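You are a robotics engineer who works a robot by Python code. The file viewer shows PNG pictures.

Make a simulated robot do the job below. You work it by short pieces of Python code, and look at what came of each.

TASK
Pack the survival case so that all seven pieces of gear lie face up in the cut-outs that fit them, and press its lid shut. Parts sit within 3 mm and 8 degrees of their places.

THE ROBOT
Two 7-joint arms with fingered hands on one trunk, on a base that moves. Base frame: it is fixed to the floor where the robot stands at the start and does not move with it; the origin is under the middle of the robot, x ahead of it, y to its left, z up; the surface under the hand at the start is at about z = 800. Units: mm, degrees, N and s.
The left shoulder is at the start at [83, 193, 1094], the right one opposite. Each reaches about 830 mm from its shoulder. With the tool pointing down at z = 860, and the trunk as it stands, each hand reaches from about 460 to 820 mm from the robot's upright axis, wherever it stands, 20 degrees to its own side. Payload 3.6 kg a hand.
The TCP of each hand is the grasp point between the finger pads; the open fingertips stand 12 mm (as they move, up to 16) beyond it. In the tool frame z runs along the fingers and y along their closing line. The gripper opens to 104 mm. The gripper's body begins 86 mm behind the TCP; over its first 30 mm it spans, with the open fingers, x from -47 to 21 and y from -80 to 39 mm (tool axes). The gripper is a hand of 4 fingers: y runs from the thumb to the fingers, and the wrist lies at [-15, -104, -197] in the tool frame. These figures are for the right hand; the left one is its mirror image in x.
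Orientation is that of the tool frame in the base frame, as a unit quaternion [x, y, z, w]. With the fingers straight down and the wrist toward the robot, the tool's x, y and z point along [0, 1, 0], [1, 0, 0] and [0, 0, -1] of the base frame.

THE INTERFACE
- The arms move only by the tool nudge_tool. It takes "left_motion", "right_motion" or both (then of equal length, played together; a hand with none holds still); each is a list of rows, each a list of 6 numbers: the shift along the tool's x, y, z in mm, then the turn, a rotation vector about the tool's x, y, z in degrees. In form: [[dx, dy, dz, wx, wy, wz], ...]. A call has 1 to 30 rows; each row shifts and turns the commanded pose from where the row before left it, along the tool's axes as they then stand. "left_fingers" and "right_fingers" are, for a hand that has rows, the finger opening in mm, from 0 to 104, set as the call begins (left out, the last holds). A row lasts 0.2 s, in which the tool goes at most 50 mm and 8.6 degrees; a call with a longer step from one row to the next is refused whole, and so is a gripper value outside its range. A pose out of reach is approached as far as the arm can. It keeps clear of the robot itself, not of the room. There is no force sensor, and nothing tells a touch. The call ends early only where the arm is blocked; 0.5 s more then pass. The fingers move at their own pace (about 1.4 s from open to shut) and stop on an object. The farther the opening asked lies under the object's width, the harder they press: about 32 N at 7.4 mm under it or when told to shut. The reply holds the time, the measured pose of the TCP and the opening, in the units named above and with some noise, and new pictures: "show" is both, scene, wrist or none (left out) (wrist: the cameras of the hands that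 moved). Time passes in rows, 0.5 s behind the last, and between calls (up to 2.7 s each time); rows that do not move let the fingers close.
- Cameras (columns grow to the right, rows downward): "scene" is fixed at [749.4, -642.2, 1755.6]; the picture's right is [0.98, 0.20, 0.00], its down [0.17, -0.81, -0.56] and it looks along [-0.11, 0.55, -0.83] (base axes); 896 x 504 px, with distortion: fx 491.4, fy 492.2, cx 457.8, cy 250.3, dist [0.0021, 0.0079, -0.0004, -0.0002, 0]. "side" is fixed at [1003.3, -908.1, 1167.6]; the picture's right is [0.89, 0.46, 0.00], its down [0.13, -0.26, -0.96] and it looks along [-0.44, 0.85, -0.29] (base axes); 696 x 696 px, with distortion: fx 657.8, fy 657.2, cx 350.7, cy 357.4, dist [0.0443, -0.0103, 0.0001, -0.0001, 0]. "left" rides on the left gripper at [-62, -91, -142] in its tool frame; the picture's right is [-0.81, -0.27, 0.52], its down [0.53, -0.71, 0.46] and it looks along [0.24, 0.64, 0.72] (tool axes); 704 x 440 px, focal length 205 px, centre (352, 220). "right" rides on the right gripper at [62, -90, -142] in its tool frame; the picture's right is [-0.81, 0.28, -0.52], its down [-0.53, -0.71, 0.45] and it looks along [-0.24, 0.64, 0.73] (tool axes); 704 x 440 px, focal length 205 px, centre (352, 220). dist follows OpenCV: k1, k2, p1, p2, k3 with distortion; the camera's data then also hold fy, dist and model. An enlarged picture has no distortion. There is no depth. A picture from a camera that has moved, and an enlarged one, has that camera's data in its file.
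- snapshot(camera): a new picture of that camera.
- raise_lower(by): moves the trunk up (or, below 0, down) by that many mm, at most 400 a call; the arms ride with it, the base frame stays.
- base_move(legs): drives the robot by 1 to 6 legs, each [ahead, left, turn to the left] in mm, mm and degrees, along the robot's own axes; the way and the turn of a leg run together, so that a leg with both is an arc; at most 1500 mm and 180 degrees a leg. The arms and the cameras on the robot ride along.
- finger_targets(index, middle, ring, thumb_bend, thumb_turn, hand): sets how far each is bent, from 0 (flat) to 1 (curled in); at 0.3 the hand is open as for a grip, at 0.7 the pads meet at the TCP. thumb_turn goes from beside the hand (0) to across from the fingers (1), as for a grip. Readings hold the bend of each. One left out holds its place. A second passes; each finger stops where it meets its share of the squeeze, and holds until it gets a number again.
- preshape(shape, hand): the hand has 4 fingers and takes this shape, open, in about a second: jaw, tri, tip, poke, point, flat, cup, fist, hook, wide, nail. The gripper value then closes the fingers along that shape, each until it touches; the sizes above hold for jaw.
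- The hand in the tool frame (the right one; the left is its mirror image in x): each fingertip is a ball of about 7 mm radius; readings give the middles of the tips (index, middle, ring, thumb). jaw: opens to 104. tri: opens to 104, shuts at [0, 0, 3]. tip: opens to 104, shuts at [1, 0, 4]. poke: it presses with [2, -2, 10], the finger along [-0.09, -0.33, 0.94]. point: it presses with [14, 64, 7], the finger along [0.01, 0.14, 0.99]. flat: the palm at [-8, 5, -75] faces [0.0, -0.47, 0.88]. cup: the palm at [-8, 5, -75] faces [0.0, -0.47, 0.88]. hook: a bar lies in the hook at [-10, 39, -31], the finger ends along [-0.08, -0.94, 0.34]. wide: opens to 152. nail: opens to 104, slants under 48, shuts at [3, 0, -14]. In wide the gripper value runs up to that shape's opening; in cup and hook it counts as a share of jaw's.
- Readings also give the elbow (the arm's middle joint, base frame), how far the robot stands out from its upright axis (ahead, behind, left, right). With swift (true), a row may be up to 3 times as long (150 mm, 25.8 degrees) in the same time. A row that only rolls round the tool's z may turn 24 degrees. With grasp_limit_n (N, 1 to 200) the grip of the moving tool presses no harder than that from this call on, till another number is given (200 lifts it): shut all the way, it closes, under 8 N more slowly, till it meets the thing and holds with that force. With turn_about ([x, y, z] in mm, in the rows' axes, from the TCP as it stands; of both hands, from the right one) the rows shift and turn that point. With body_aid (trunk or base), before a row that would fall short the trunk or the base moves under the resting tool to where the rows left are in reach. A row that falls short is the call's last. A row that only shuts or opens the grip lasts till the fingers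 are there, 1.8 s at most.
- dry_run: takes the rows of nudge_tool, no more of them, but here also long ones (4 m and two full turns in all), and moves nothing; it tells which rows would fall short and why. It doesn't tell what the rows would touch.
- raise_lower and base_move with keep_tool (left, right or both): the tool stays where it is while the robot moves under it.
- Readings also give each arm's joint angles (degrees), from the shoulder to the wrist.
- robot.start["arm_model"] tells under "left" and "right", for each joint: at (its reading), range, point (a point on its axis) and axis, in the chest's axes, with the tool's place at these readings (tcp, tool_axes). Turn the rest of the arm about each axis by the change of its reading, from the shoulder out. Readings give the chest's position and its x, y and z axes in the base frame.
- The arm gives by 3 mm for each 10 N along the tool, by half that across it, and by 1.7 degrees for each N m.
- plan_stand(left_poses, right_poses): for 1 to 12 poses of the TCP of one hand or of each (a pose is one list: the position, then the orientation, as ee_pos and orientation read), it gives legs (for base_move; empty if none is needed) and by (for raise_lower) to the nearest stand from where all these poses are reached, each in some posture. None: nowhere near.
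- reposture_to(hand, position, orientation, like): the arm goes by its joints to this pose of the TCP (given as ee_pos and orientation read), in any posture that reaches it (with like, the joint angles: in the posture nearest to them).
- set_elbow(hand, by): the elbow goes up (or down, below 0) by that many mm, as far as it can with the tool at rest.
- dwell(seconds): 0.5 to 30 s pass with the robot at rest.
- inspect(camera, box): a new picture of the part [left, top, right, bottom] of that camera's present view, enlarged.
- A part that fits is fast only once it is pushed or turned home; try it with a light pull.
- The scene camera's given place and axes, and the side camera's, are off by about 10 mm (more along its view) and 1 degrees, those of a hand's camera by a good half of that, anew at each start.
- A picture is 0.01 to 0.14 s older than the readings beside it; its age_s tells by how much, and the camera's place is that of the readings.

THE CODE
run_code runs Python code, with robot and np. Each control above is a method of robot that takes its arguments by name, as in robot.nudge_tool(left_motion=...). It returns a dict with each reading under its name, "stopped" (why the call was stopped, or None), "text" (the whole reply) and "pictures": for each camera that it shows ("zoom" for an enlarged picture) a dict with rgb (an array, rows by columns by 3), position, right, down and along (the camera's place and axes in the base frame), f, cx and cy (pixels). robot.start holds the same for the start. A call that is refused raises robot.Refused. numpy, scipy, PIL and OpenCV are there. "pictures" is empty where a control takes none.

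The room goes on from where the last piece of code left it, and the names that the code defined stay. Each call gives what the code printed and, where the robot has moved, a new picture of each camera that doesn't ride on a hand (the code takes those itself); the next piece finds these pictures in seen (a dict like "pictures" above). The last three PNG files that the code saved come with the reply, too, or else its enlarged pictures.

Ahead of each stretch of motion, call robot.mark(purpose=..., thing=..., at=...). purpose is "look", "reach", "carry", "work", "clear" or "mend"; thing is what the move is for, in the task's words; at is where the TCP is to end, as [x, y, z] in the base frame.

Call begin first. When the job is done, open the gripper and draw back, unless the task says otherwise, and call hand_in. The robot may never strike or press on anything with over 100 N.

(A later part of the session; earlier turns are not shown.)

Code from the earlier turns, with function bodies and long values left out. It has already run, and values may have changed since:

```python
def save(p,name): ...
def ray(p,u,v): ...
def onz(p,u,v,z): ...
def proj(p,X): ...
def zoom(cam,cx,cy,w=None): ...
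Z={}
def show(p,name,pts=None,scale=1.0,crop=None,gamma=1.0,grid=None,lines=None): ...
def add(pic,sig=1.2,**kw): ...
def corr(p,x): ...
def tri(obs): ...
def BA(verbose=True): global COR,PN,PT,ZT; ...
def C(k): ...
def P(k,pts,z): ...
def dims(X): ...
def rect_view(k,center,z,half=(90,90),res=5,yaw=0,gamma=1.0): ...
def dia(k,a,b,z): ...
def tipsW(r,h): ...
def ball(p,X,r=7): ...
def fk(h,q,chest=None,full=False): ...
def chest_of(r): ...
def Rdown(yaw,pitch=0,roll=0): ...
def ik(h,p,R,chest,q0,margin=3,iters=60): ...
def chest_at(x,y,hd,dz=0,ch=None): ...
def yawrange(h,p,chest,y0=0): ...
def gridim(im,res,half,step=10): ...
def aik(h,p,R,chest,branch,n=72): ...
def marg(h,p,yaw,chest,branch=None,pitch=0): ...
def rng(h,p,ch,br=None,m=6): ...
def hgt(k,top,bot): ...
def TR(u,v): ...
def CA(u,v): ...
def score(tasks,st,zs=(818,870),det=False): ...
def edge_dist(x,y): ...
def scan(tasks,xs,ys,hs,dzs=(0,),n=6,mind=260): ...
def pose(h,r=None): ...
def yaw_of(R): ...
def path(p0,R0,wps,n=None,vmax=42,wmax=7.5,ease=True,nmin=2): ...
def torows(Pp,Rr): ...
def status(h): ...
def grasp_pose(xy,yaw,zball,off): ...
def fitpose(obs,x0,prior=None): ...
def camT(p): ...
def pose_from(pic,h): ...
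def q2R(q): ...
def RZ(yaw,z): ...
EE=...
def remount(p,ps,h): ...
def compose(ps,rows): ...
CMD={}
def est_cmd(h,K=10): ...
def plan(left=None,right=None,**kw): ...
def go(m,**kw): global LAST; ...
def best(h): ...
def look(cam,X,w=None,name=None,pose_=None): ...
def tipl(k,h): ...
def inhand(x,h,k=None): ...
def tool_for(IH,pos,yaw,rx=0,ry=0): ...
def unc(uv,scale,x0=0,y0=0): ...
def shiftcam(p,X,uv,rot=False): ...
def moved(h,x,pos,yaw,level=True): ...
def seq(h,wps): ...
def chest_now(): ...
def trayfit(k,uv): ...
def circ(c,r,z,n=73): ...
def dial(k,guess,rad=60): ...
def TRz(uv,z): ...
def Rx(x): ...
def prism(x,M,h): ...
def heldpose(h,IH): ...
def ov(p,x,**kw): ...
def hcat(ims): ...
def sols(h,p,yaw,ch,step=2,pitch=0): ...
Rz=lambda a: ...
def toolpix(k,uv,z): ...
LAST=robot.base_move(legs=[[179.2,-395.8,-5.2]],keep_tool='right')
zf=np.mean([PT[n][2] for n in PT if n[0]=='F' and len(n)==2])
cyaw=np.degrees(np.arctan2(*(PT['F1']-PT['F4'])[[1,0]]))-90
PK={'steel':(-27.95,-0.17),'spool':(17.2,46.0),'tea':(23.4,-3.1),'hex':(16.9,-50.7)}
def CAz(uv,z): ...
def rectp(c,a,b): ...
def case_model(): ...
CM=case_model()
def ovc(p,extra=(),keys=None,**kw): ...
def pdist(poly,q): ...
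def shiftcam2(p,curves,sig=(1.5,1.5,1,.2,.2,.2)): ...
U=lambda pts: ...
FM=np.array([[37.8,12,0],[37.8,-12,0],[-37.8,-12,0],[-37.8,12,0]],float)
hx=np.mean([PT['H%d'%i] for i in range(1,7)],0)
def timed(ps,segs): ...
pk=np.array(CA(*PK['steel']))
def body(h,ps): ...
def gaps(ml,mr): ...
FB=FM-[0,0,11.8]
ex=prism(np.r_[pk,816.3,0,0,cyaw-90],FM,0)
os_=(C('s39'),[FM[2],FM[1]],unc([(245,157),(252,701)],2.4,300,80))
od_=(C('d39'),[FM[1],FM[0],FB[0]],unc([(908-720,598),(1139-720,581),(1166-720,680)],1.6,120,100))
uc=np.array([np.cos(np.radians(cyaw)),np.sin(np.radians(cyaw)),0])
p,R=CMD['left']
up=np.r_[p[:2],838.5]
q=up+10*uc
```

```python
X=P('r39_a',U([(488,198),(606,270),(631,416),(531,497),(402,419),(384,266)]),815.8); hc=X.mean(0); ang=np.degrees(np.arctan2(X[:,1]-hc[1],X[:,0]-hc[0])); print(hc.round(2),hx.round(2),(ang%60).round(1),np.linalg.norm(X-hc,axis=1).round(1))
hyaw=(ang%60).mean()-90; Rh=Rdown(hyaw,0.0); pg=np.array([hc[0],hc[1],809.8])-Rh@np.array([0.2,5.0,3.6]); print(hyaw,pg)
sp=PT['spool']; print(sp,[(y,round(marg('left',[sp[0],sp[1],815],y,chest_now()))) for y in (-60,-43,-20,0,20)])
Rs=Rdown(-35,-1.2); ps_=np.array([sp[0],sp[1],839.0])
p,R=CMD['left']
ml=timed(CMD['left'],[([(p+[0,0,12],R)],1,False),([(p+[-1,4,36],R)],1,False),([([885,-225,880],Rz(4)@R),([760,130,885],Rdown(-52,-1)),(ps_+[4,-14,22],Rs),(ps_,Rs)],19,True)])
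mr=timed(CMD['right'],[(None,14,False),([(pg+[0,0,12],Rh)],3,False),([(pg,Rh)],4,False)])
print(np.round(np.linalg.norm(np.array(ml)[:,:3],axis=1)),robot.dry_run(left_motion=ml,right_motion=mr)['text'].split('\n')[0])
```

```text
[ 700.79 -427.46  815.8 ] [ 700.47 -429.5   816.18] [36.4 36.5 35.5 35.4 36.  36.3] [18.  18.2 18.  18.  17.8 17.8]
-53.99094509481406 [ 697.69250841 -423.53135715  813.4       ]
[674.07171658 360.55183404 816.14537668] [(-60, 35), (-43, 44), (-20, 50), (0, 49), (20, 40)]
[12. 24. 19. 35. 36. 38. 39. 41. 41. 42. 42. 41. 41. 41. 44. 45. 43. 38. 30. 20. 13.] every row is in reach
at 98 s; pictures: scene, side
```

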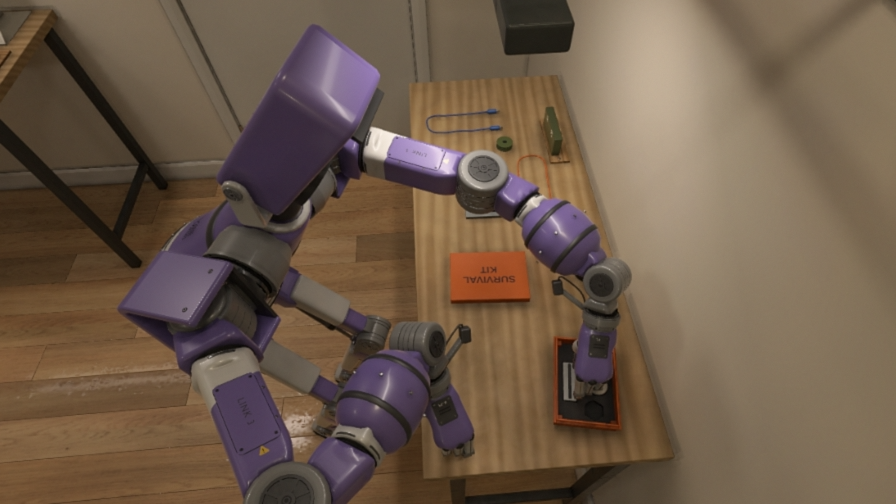

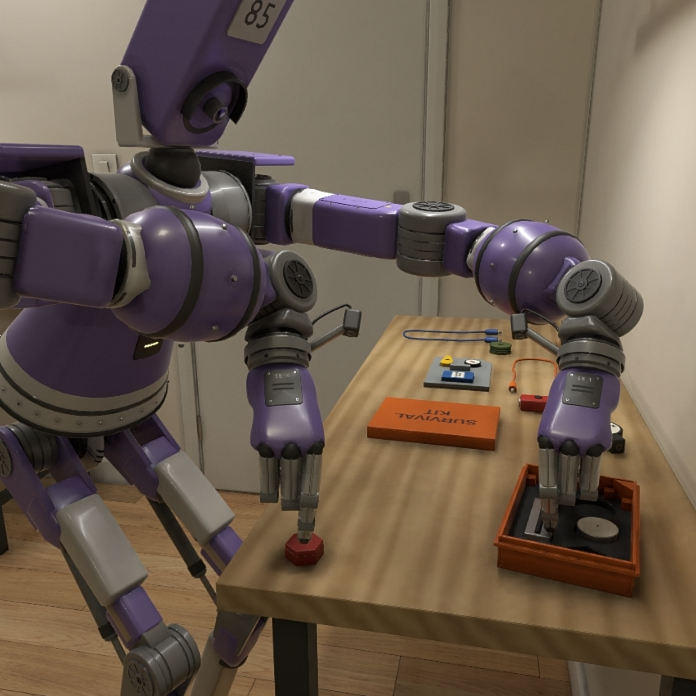

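```python
robot.mark(purpose="reach",thing="spool of line and hex tin",at=[674,361,812])
go({'left_motion':ml,'right_motion':mr},left_fingers=56)
look('right',hx,130,'r42_a'); show(Z['r42_a'],'a.png',scale=1.5,lines=tipl('r42_a','right'))
look('left',sp,150,'l42_a'); show(Z['l42_a'],'b.png',scale=1.5,lines=tipl('l42_a','left'))
Z['s42']=zoom('scene',587,383,170); Z['d42']=zoom('side',570,530,160)
hcat([ovc(C('s42'),scale=1.4,crop=(230,0,680,506),gamma=0.6),ovc(C('d42'),gamma=0.6)]).save('c.png')
```

```text
t 103.1 stopped None rows [21, 21]
left pos [671.5 363.1 838.3] err [-2.6  2.6 -0.7] rot err [-0.06 -0.05  0.02] yaw -35.0 open 56.3 
  tips [[-0.1, 35.1, 3.6], [9.8, -4.0, -47.2], [25.1, -7.3, -54.7], [-0.4, -36.2, 2.6]] q [137.9, 103.6, -111.2, 76.2, 123.4, -64.2, -67.4] elbow [335.2, 305.7, 1068.3]
right pos [ 697.5 -424.9  813.8] err [-0.2 -1.4  0.4] rot err [ 0.07 -0.22 -0.01] yaw -54.0 open 47.9 
  tips [[0.5, 31.2, 3.6], [-9.3, -4.1, -47.2], [-24.8, -6.4, -56.2], [0.3, -32.3, 3.1]] q [127.6, 45.0, -112.9, 128.4, -126.2, 99.0, -44.4] elbow [545.2, -611.0, 1104.6]
at 103 s; pictures: scene, side, a.png, b.png, c.png
```

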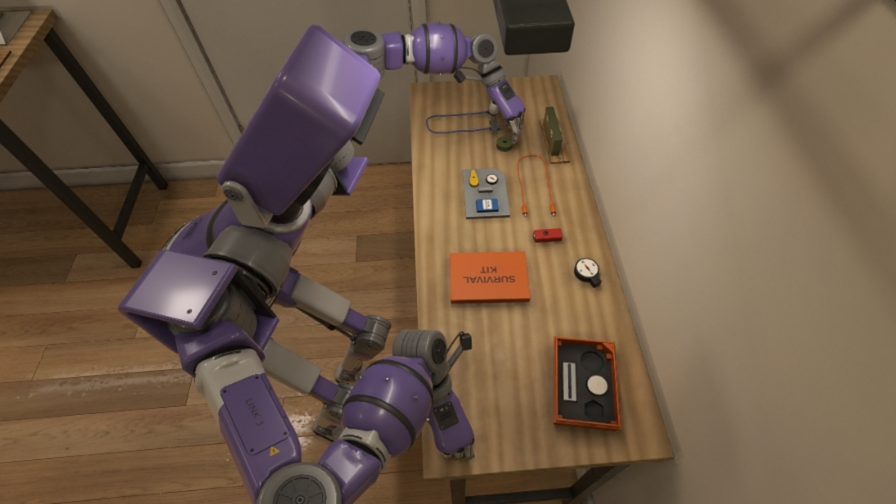

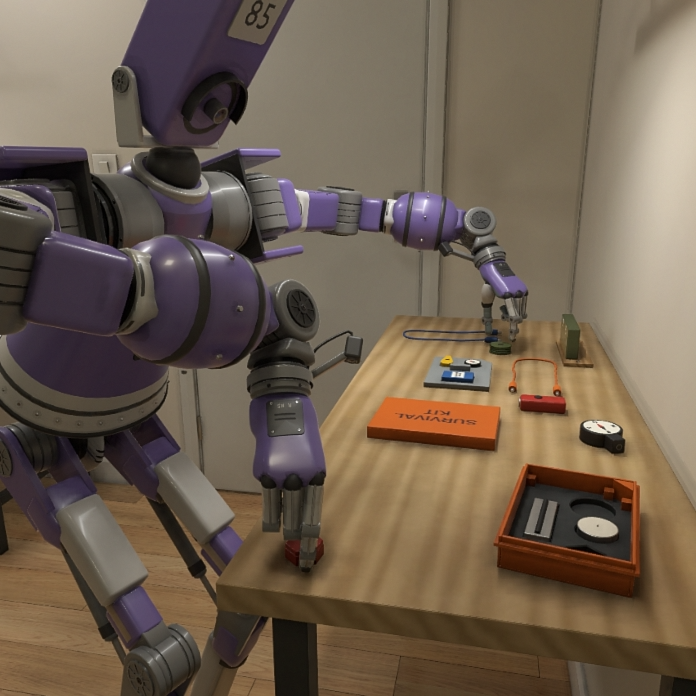

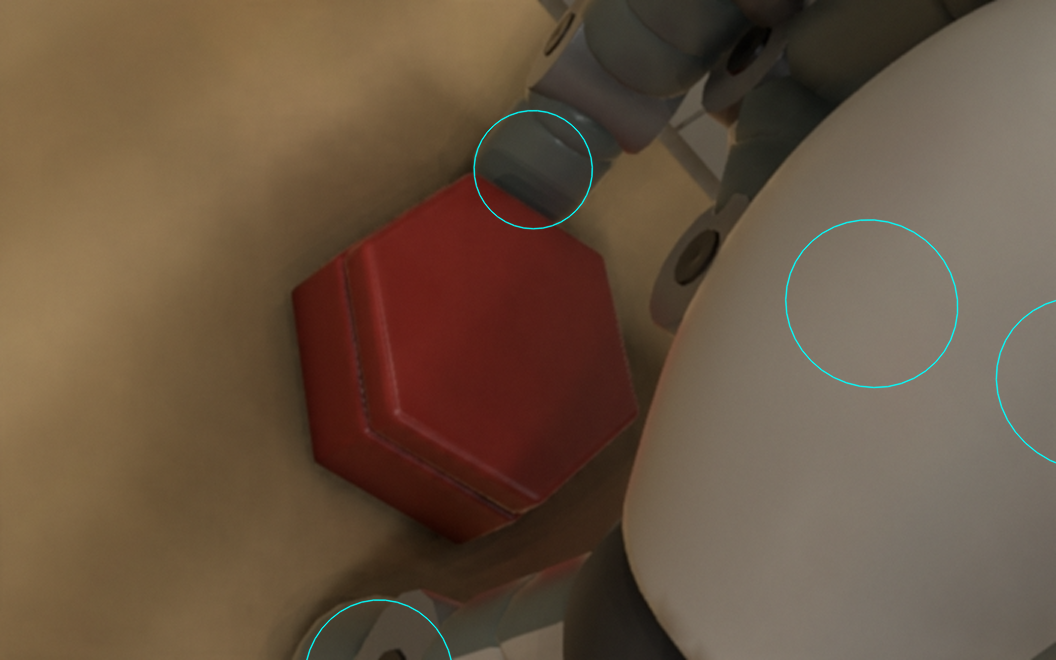

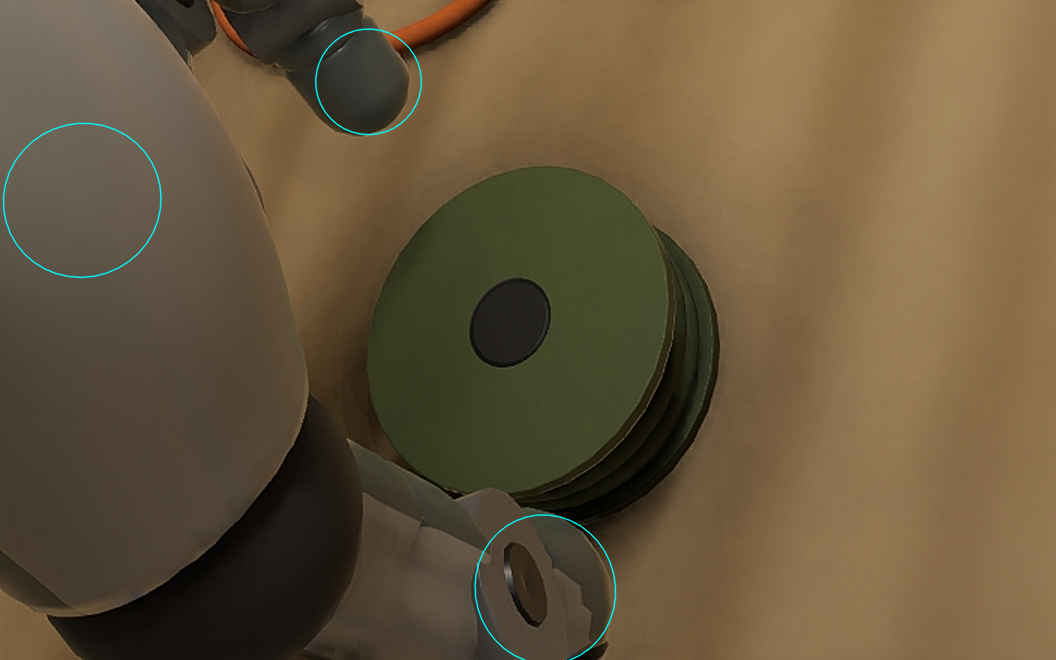

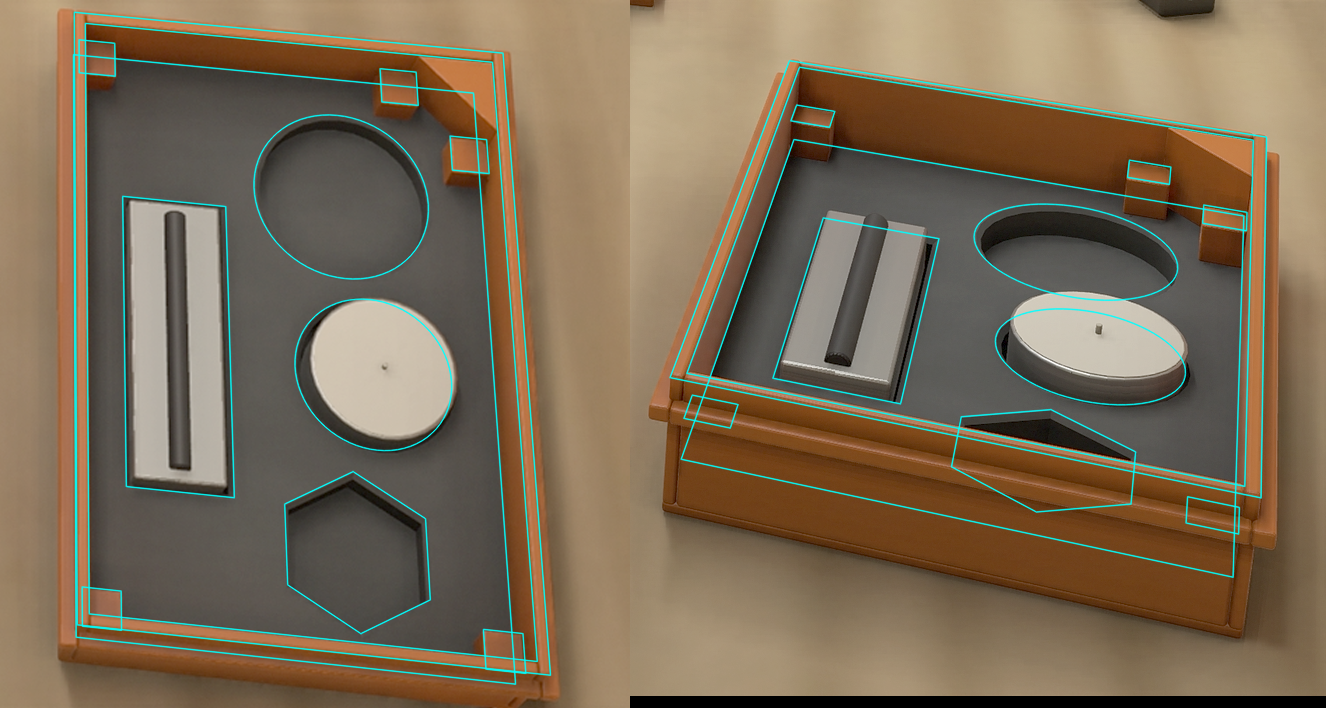

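```python
print(toolpix('r42_a',U((504,334)),-2.3))
robot.mark(purpose="reach",thing="hex tin",at=[697,-424,813])
LAST=robot.finger_targets(thumb_bend=0.78,hand='right'); print(LAST['stopped'],LAST['right_bend'],LAST['right_fingertips'],LAST['right_opening'],LAST['right_shape'],LAST['right_ee_pos'])
look('right',hx,130,'r43_a'); show(Z['r43_a'],'a.png',scale=1.5,lines=tipl('r43_a','right'))
look('side',hx,116,'d43'); show(Z['d43'],'b.png',gamma=0.6)
```

```text
[ 0.72  4.73 -2.3 ]
None [0.5, 0.93, 0.95, 0.65, 1.0] [[-0.2, 31.8, 4.0], [-9.3, -4.1, -47.2], [-24.8, -6.4, -56.2], [2.0, -13.1, 2.4]] 31.1 fingers [697.5, -424.9, 814.0]
at 104 s; pictures: scene, side, a.png, b.png
```

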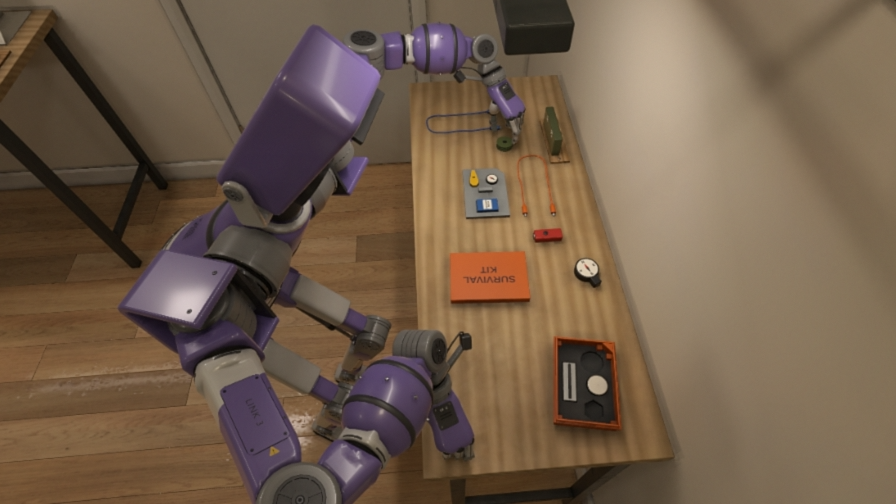

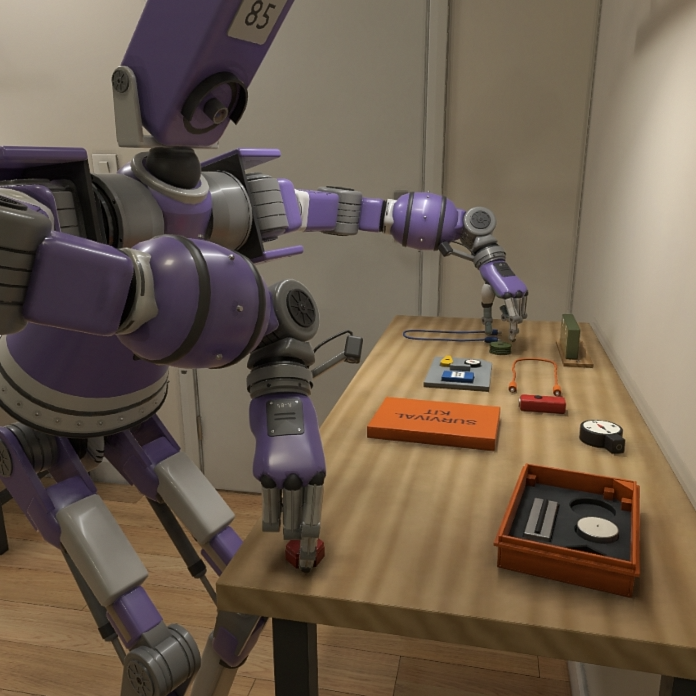

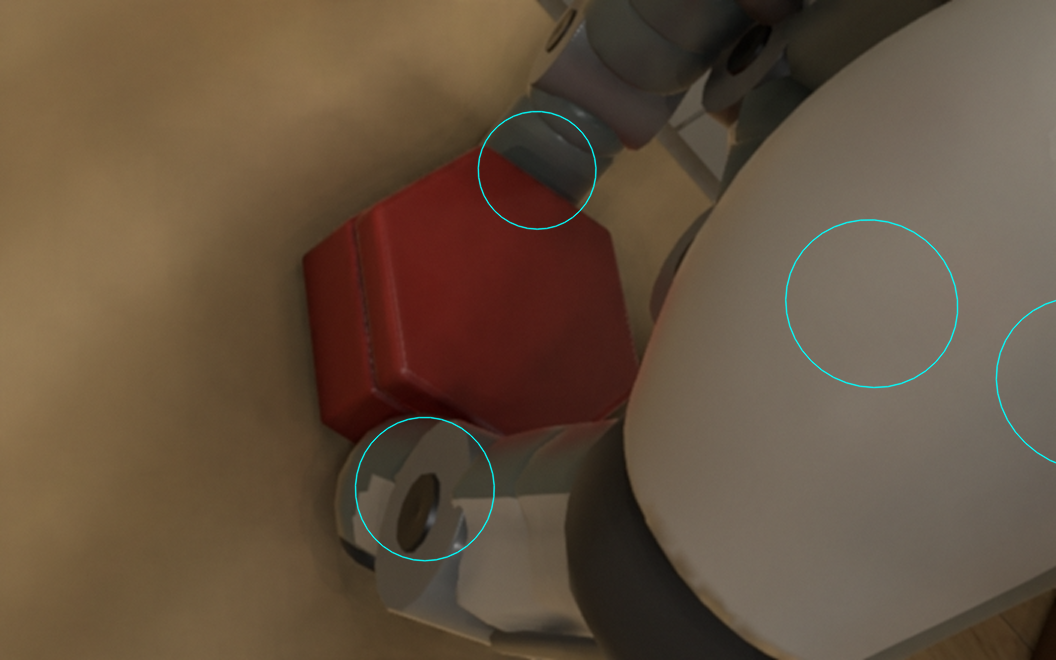

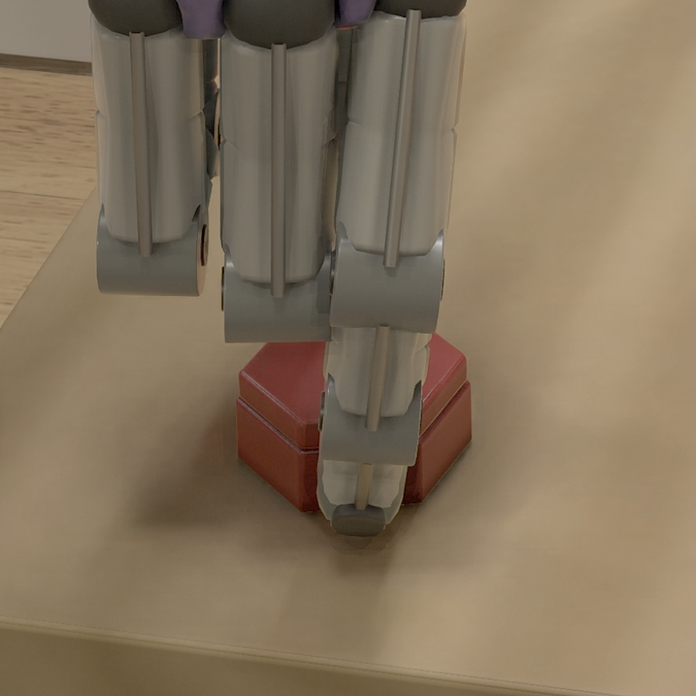

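```python
pt,Rt=EE['l42_a']; pr,Rr=pose('left')
s1=P('l42_a',U([(510,322)]),816.2)[0]; s2=P('l42_a',U([(510,322)]),816.2+(pt-pr)[2])[0]+(pr-pt); print(s1.round(2),s2.round(2),sp.round(2))
sc=(s1+2*s2)/3
pg=np.array([sc[0],sc[1],809.2])-Rs@np.array([0.4,-0.8,3.4]); print(pg)
p,R=CMD['right']
ml=timed(CMD['left'],[([(pg+[0,0,9],Rs)],2,False),([(pg,Rs)],2,False)]); mr=timed(CMD['right'],[([(p+[0,0,28],R)],4,False)])
robot.mark(purpose="carry",thing="hex tin",at=[round(v) for v in CA(7,-50.7)]+[824])
go({'left_motion':ml,'right_motion':mr})
look('right',np.array(LAST['right_ee_pos'])+[3,-4,0],130,'r44_a'); show(Z['r44_a'],'a.png',scale=1.5,gamma=0.7)
look('left',sp,150,'l44_a'); show(Z['l44_a'],'b.png',scale=1.5,lines=tipl('l44_a','left'))
look('side',np.array(LAST['right_ee_pos'])+[3,-4,0],116,'d44'); show(Z['d44'],'c.png',gamma=0.6)
```

```text
[676.46 359.26 816.2 ] [674.96 360.47 816.2 ] [674.07 360.55 816.15]
[675.82743525 359.32129755 812.61600826]
t 105.6 stopped None rows [4, 4]
left pos [674.9 359.2 812.5] err [-0.9 -0.1 -0.1] rot err [-0.06 -0.05  0.03] yaw -35.0 open 56.3 
  tips [[-0.1, 35.1, 3.6], [9.8, -4.0, -47.2], [25.1, -7.3, -54.7], [-0.4, -36.2, 2.6]] q [136.8, 102.2, -116.1, 75.4, 127.2, -59.4, -70.7] elbow [344.5, 304.4, 1072.8]
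right pos [ 697.1 -423.8  841.9] err [-0.6 -0.3  0.5] rot err [-0.04 -0.25 -0.01] yaw -54.0 open 29.3 
  tips [[0.0, 34.0, 4.3], [-9.3, -4.1, -47.2], [-24.8, -6.4, -56.2], [0.9, -8.5, 3.2]] q [130.7, 46.0, -110.3, 130.0, -122.2, 101.2, -46.0] elbow [543.8, -611.7, 1117.4]
at 106 s; pictures: scene, side, a.png, b.png, c.png
```

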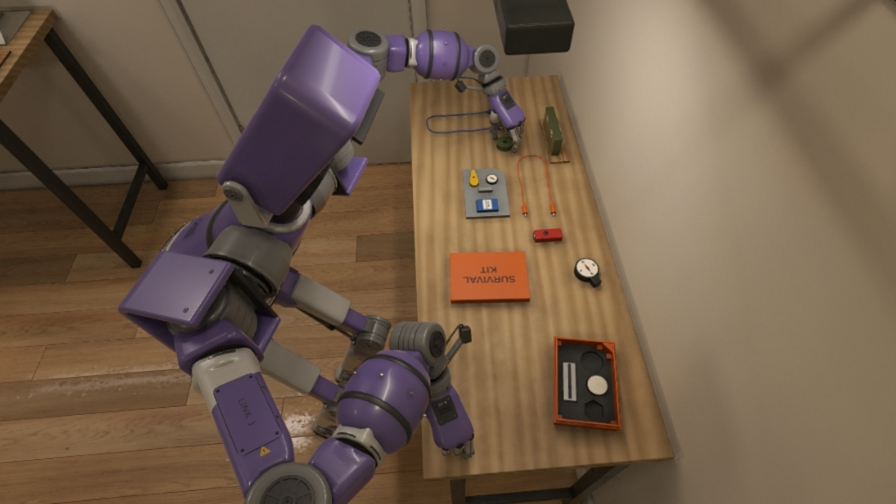

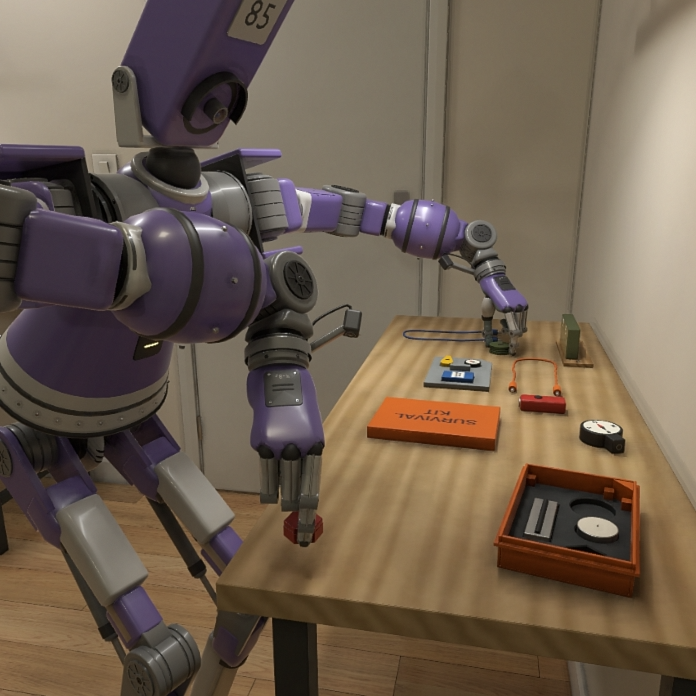

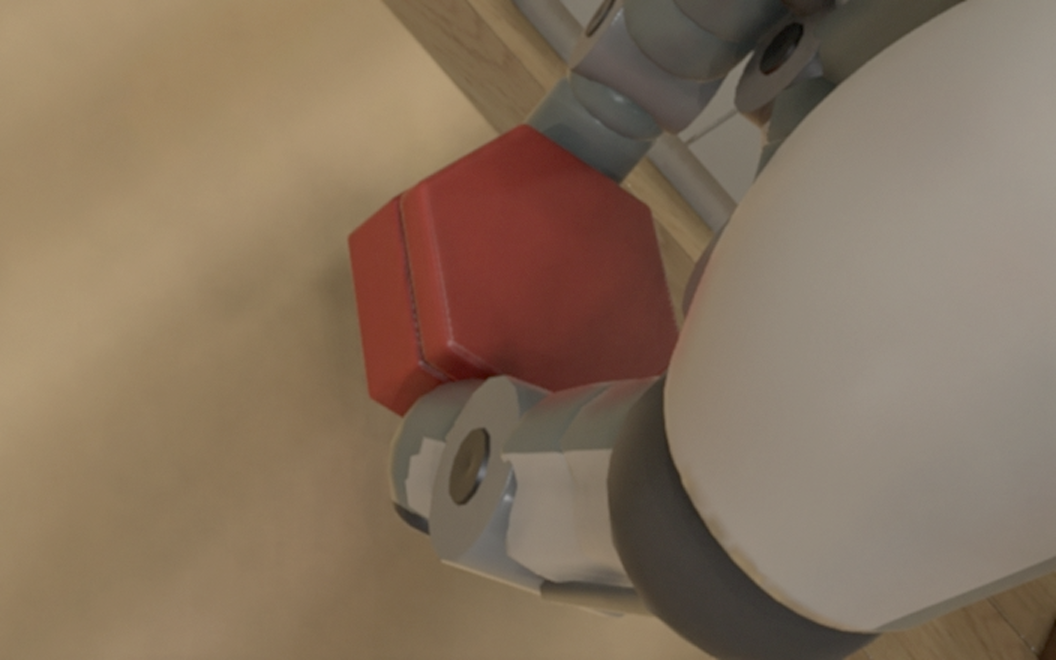

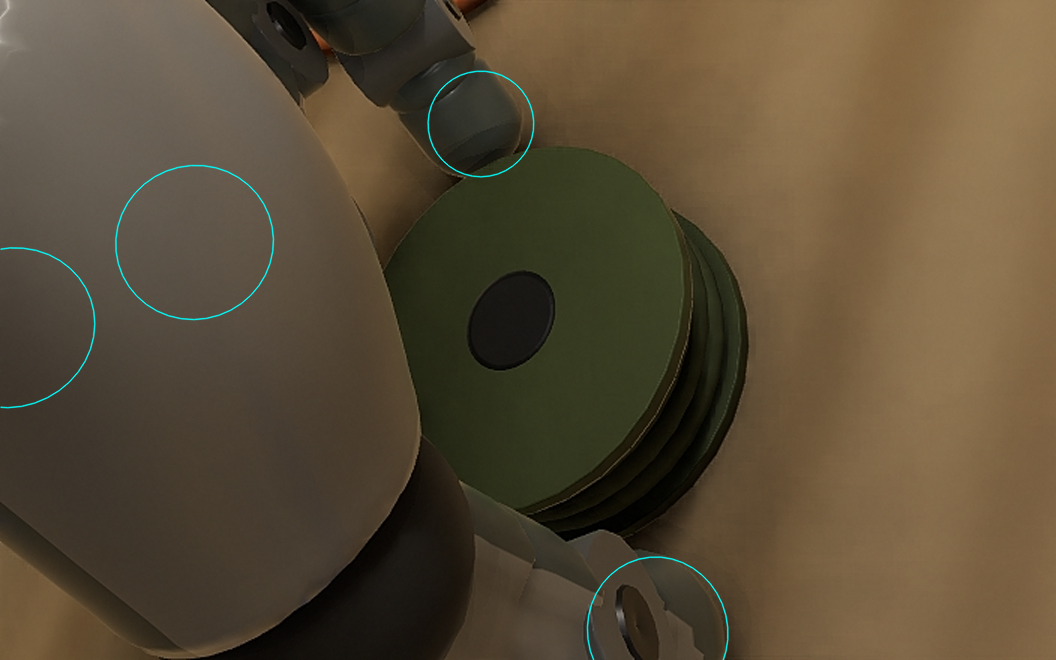

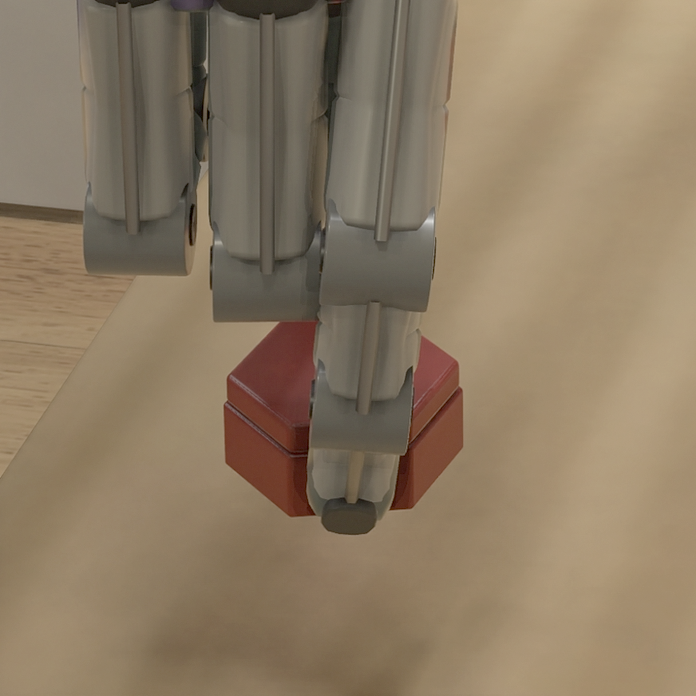

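```python
Xt=P('r42_a',U([(472,172),(602,254),(638,413),(540,500),(396,412),(367,247)]),815.8); hc=Xt.mean(0)
Xb=P('r42_a',U([(292,291),(314,462),(459,544)]),800.6); print(np.linalg.norm((Xt-hc)[:,:2],axis=1).round(1),np.linalg.norm((Xb-hc)[:,:2],axis=1).round(1),dims(Xb))
def hexv(r,z): return np.array([[r*np.cos(a),r*np.sin(a),z] for a in np.radians([30,-30,-90,-150,150,90])])
HT=hexv(18.0,0); HB=hexv(18.9,-15.3); HS=hexv(18.9,-5.3)
x42=fitpose([(C('r42_a'),np.vstack([HT,HB[[5,4,3]]]),U([(472,172),(602,254),(638,413),(540,500),(396,412),(367,247),(292,291),(314,462),(459,544)]))],np.r_[hc,0,0,-54])
x44=fitpose([(C('r44_a'),np.vstack([HT[[0,1,4,5]],HB[[5,4]]]),U([(525,124),(650,207),(451,345),(422,186),(348,238),(369,398)]))],np.r_[hc+[3,-4,28],0,0,-54])
xd=fitpose([(C('r44_a'),np.vstack([HT[[0,1,4,5]],HB[[5,4]]]),U([(525,124),(650,207),(451,345),(422,186),(348,238),(369,398)])),(C('d44'),np.vstack([HB[[2,1,0,5]],HS[[2,5]]]),[(225,466),(290,517),(413,510),(463,449),(223,404),(463,390)])],np.r_[hc+[3,-4,28],0,0,-54])
print(inhand(x42,'right','r42_a')[0],inhand(x44,'right','r44_a')[0])
print('spool',toolpix('l44_a',U((511,320)),-3.6))
```

```text
[18.3 18.2 18.2 18.1 17.8 17.9] [18.9 19.1 18.9] [19.  18.9 32.6]
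fit [ 701.3  -427.91  816.16    0.14   -0.13  -53.38] sd [0.06 0.35 0.44 0.4  0.41 0.26] maxres 2.1
fit [ 705.61 -433.92  843.99   -0.57    1.19  -54.74] sd [0.11 0.58 0.72 0.52 0.52 0.32] maxres 1.21
fit [ 704.79 -434.82  843.65   -2.07    0.82  -55.54] sd [0.07 0.07 0.06 0.22 0.37 0.21] maxres 7.7
[ 0.8272777   5.16384593 -2.55147558] [ 0.61705683 13.12919492 -2.31992809]
spool [ 1.44  0.66 -3.6 ]
at 106 s; pictures: none, as the robot has not moved
```

```python
xm=x44.copy(); xm[3]=-0.8; xm[4]=1.0; xm[5]=-54.8
IHr=inhand(xm,'right','r44_a')
pk=np.array(CA(*PK['hex'])); pk2=np.array(CA(PK['hex'][0]-1.5,PK['hex'][1]+1.0)); tg=tool_for(IHr,[pk2[0],pk2[1],zf+15.3+4.5],cyaw); print(tg[0],tg[1][:,2])
p,R=CMD['right']; pl0,Rl0=CMD['left']; pl1=pl0+Rl0@[0.7,0,0]
mr=timed(CMD['right'],[([(p+[22,10,26],Rz(6)@R),([850,-350,880],Rz(-14)@tg[1]),(tg[0]+[-3,0,42],tg[1]),(tg[0]+[0,0,13],tg[1])],13,True),([tg],3,False)])
ml=timed(CMD['left'],[([(pl1,Rl0)],1,False),(None,11,False),([(pl1+[0,0,30],Rl0)],4,False)])
print(np.round(np.linalg.norm(np.array(mr)[:,:3],axis=1)),np.round(np.linalg.norm(np.array(mr)[:,3:],axis=1),1),robot.dry_run(left_motion=ml,right_motion=mr)['text'].split('\n')[0])
```

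```text
[ 927.36793788 -324.64254075  829.42016334] [ 0.01757533  0.01715023 -0.99969844]
[17. 23. 20. 20. 21. 22. 23. 24. 29. 38. 24. 17. 13.  4.  4.  4.] [2.5 4.8 5.9 5.9 5.9 5.9 5.9 5.9 5.7 5.4 5.4 0.3 0.  0.  0.  0. ] every row is in reach
at 106 s; pictures: scene, side
```

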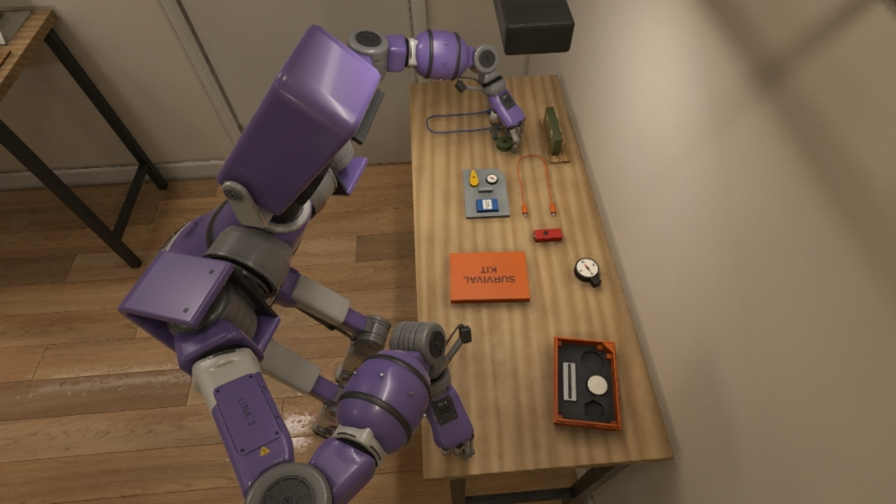

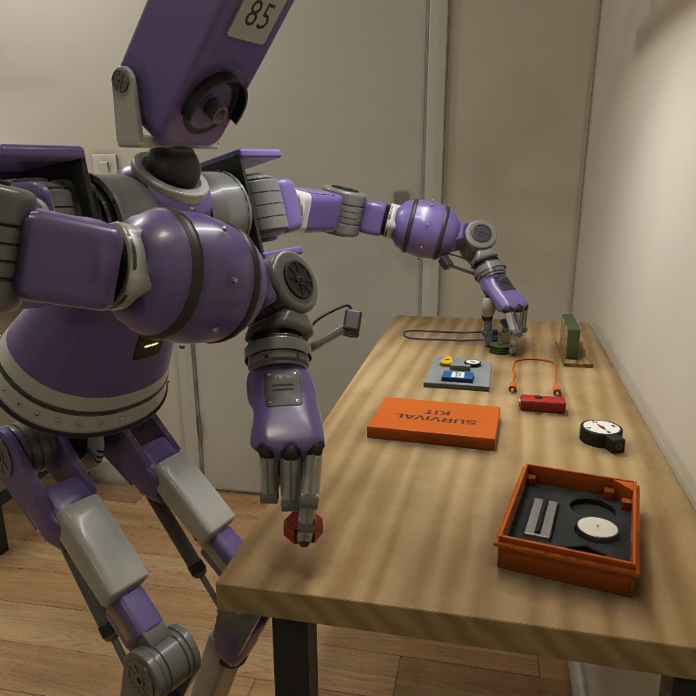

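```python
robot.mark(purpose="carry",thing="hex tin",at=(tg[0]-[0,0,4.5]).round().tolist())
go({'left_motion':ml,'right_motion':mr},left_fingers=0)
look('right',np.r_[pk,822],170,'r45_a'); look('scene',[pk[0],pk[1],820],149,'s45'); look('side',[pk[0],pk[1],825],116,'d45')
xh=heldpose('right',IHr); print(xh.round(2),pk)
show(Z['r45_a'],'a.png',scale=1.5,gamma=0.5)
hcat([show(Z['s45'],None,scale=2.4,crop=(300,100,640,400),gamma=0.6),show(Z['d45'],None,scale=1.4,crop=(120,100,640,600),gamma=0.6)]).save('b.png')
look('left',LAST['left_ee_pos'],150,'l45_a'); look('side',LAST['left_ee_pos'],116,'d45l')
hcat([show(Z['l45_a'],None,gamma=0.7),show(Z['d45l'],None,scale=1.7,crop=(170,200,530,450),gamma=0.6)]).save('c.png')
```

```text
t 109.1 stopped None rows [16, 16]
left pos [676.2 360.  842.4] err [-0.   0.1 -0.2] rot err [ 0.09 -0.1   0.03] yaw -35.0 open 40.7 
  tips [[-0.5, 25.7, 4.4], [8.4, -4.5, -55.5], [24.9, -6.9, -63.7], [0.0, -28.6, 3.8]] q [137.6, 103.0, -111.0, 76.4, 123.3, -63.8, -66.7] elbow [339.1, 304.1, 1074.4]
right pos [ 926.7 -324.9  828.3] err [-0.7 -0.3 -1.1] rot err [-0.03 -0.17  0.1 ] yaw 5.8 open 29.3 
  tips [[0.0, 34.0, 4.3], [-9.3, -4.1, -47.2], [-24.8, -6.4, -56.2], [0.9, -8.5, 3.2]] q [124.3, 26.9, -106.1, 77.6, -116.5, 47.9, -124.7] elbow [604.7, -532.8, 1095.5]
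[ 939.99 -322.88  831.46   -0.02   -0.08    4.99] [ 941.90711228 -323.62483861]
at 109 s; pictures: scene, side, a.png, b.png, c.png
```

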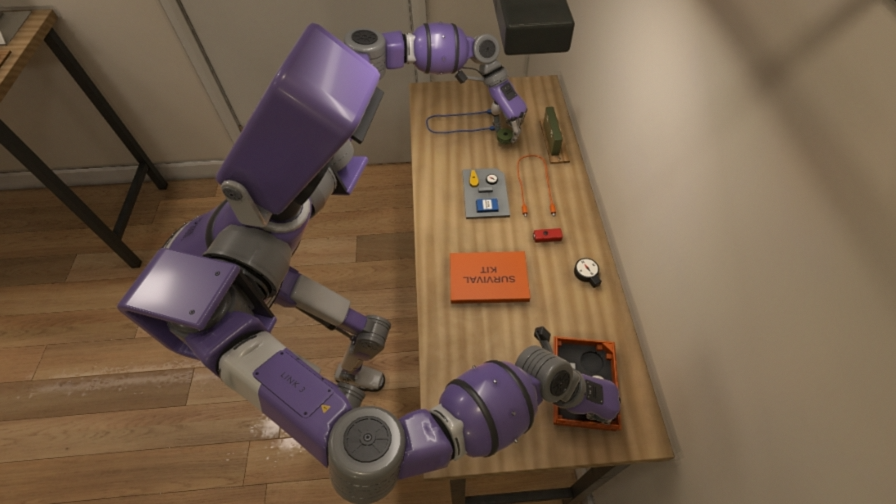

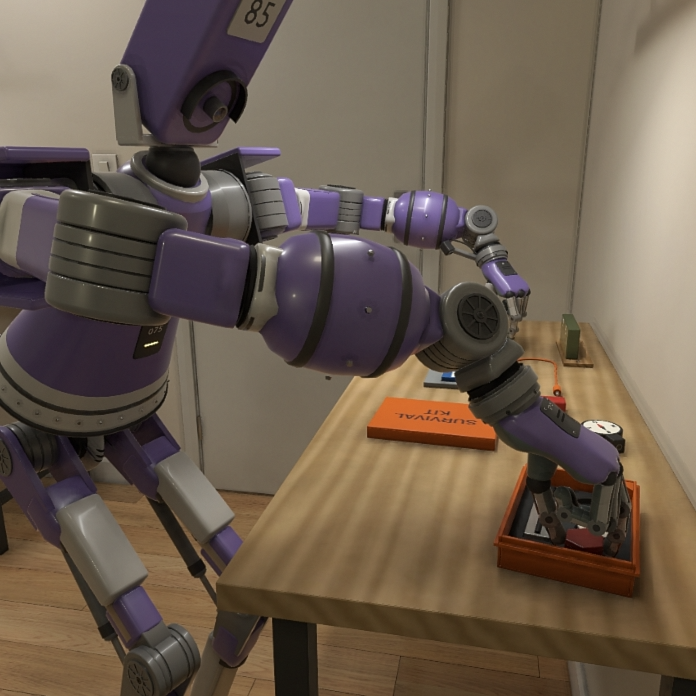

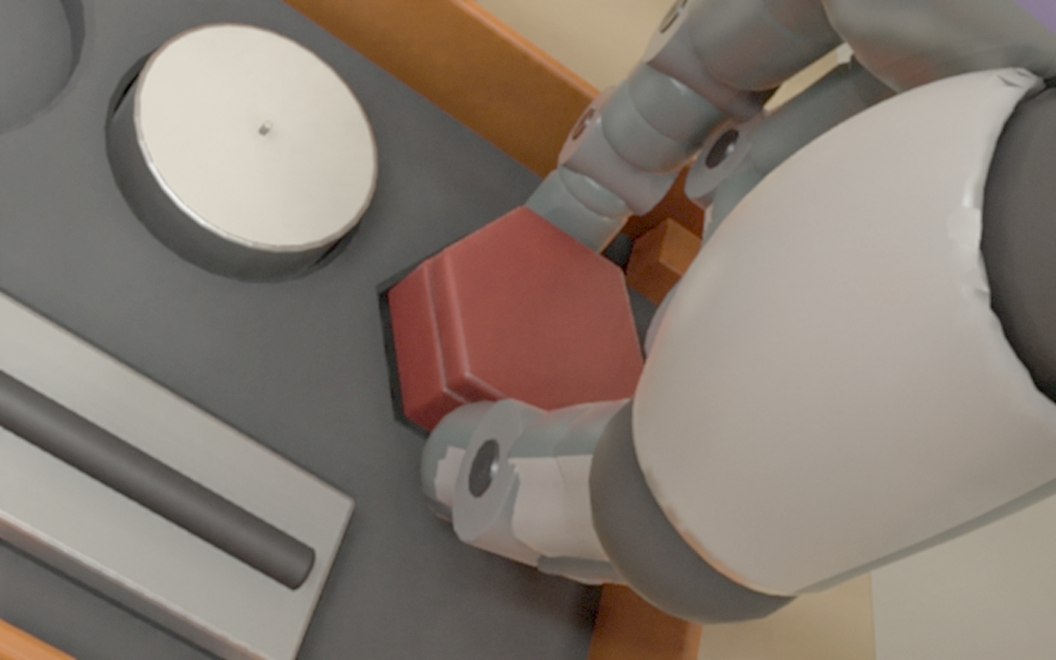

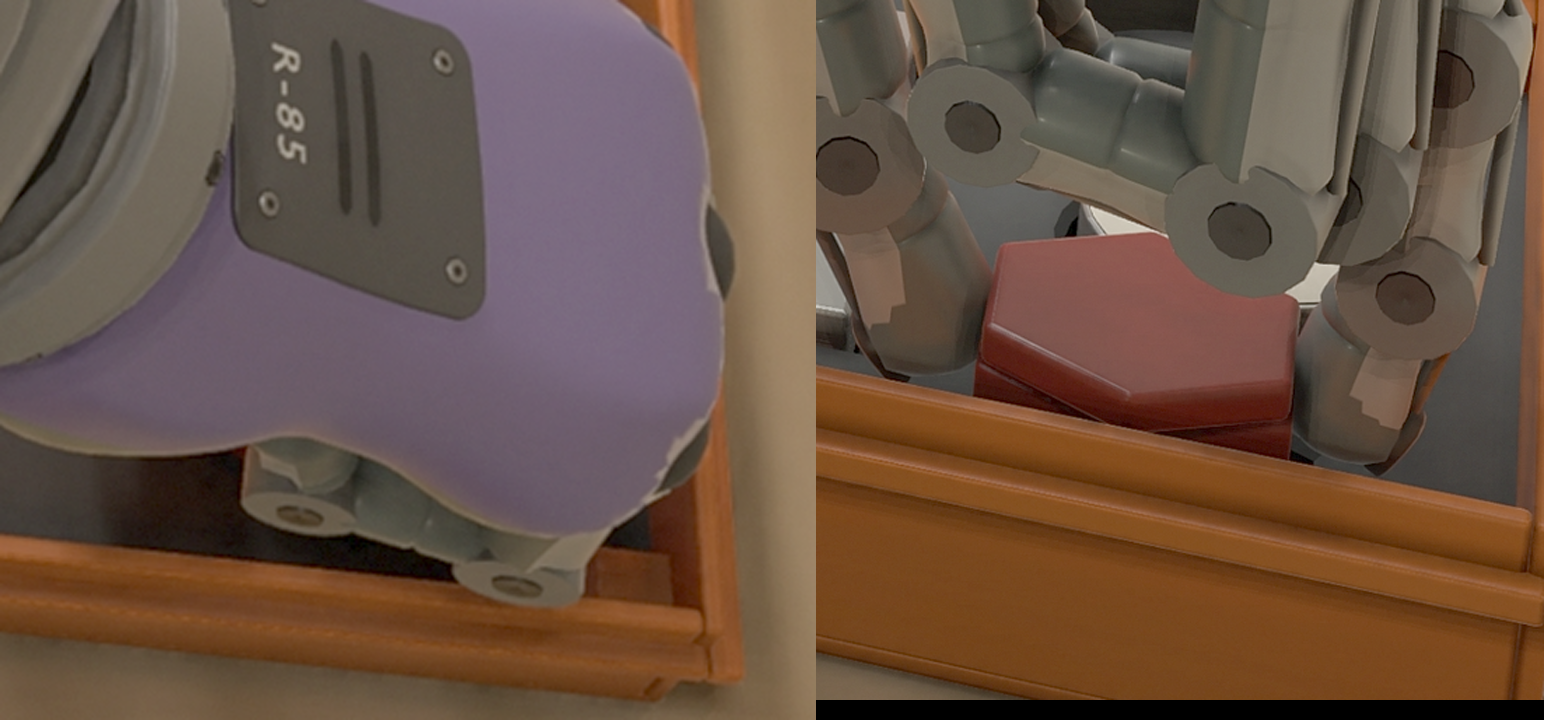

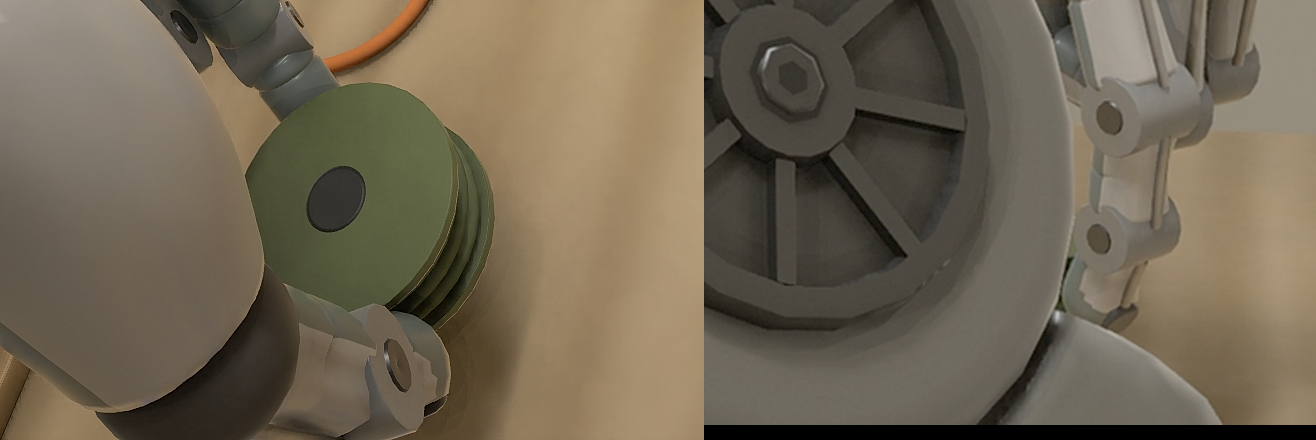

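```python
import inspect as _i
print(HT,HB,pk,xh)
print(list(CM))
show(Z['r45_a'],'a.png',scale=1.5,gamma=0.8)
show(Z['d45'],'b.png',scale=1.4,gamma=0.8)
print(Z['r45_a']['rgb'].shape,Z['d45']['rgb'].shape)
```

```text
[[ 15.58845727   9.           0.        ]
 [ 15.58845727  -9.           0.        ]
 [  0.         -18.           0.        ]
 [-15.58845727  -9.           0.        ]
 [-15.58845727   9.           0.        ]
 [  0.          18.           0.        ]] [[ 16.36788013   9.45       -15.3       ]
 [ 16.36788013  -9.45       -15.3       ]
 [  0.         -18.9        -15.3       ]
 [-16.36788013  -9.45       -15.3       ]
 [-16.36788013   9.45       -15.3       ]
 [  0.          18.9        -15.3       ]] [ 941.90711228 -323.62483861] [ 939.98645476 -322.8753071   831.45558762   -0.02356358   -0.07902149    4.99004074]
['steel', 'spool', 'tea', 'hex', 'floor', 'top', 'out', 'p1', 'p2', 'p3', 'p4', 'p5']
(440, 704, 3) (696, 696, 3)
at 109 s; pictures: a.png, b.png
```

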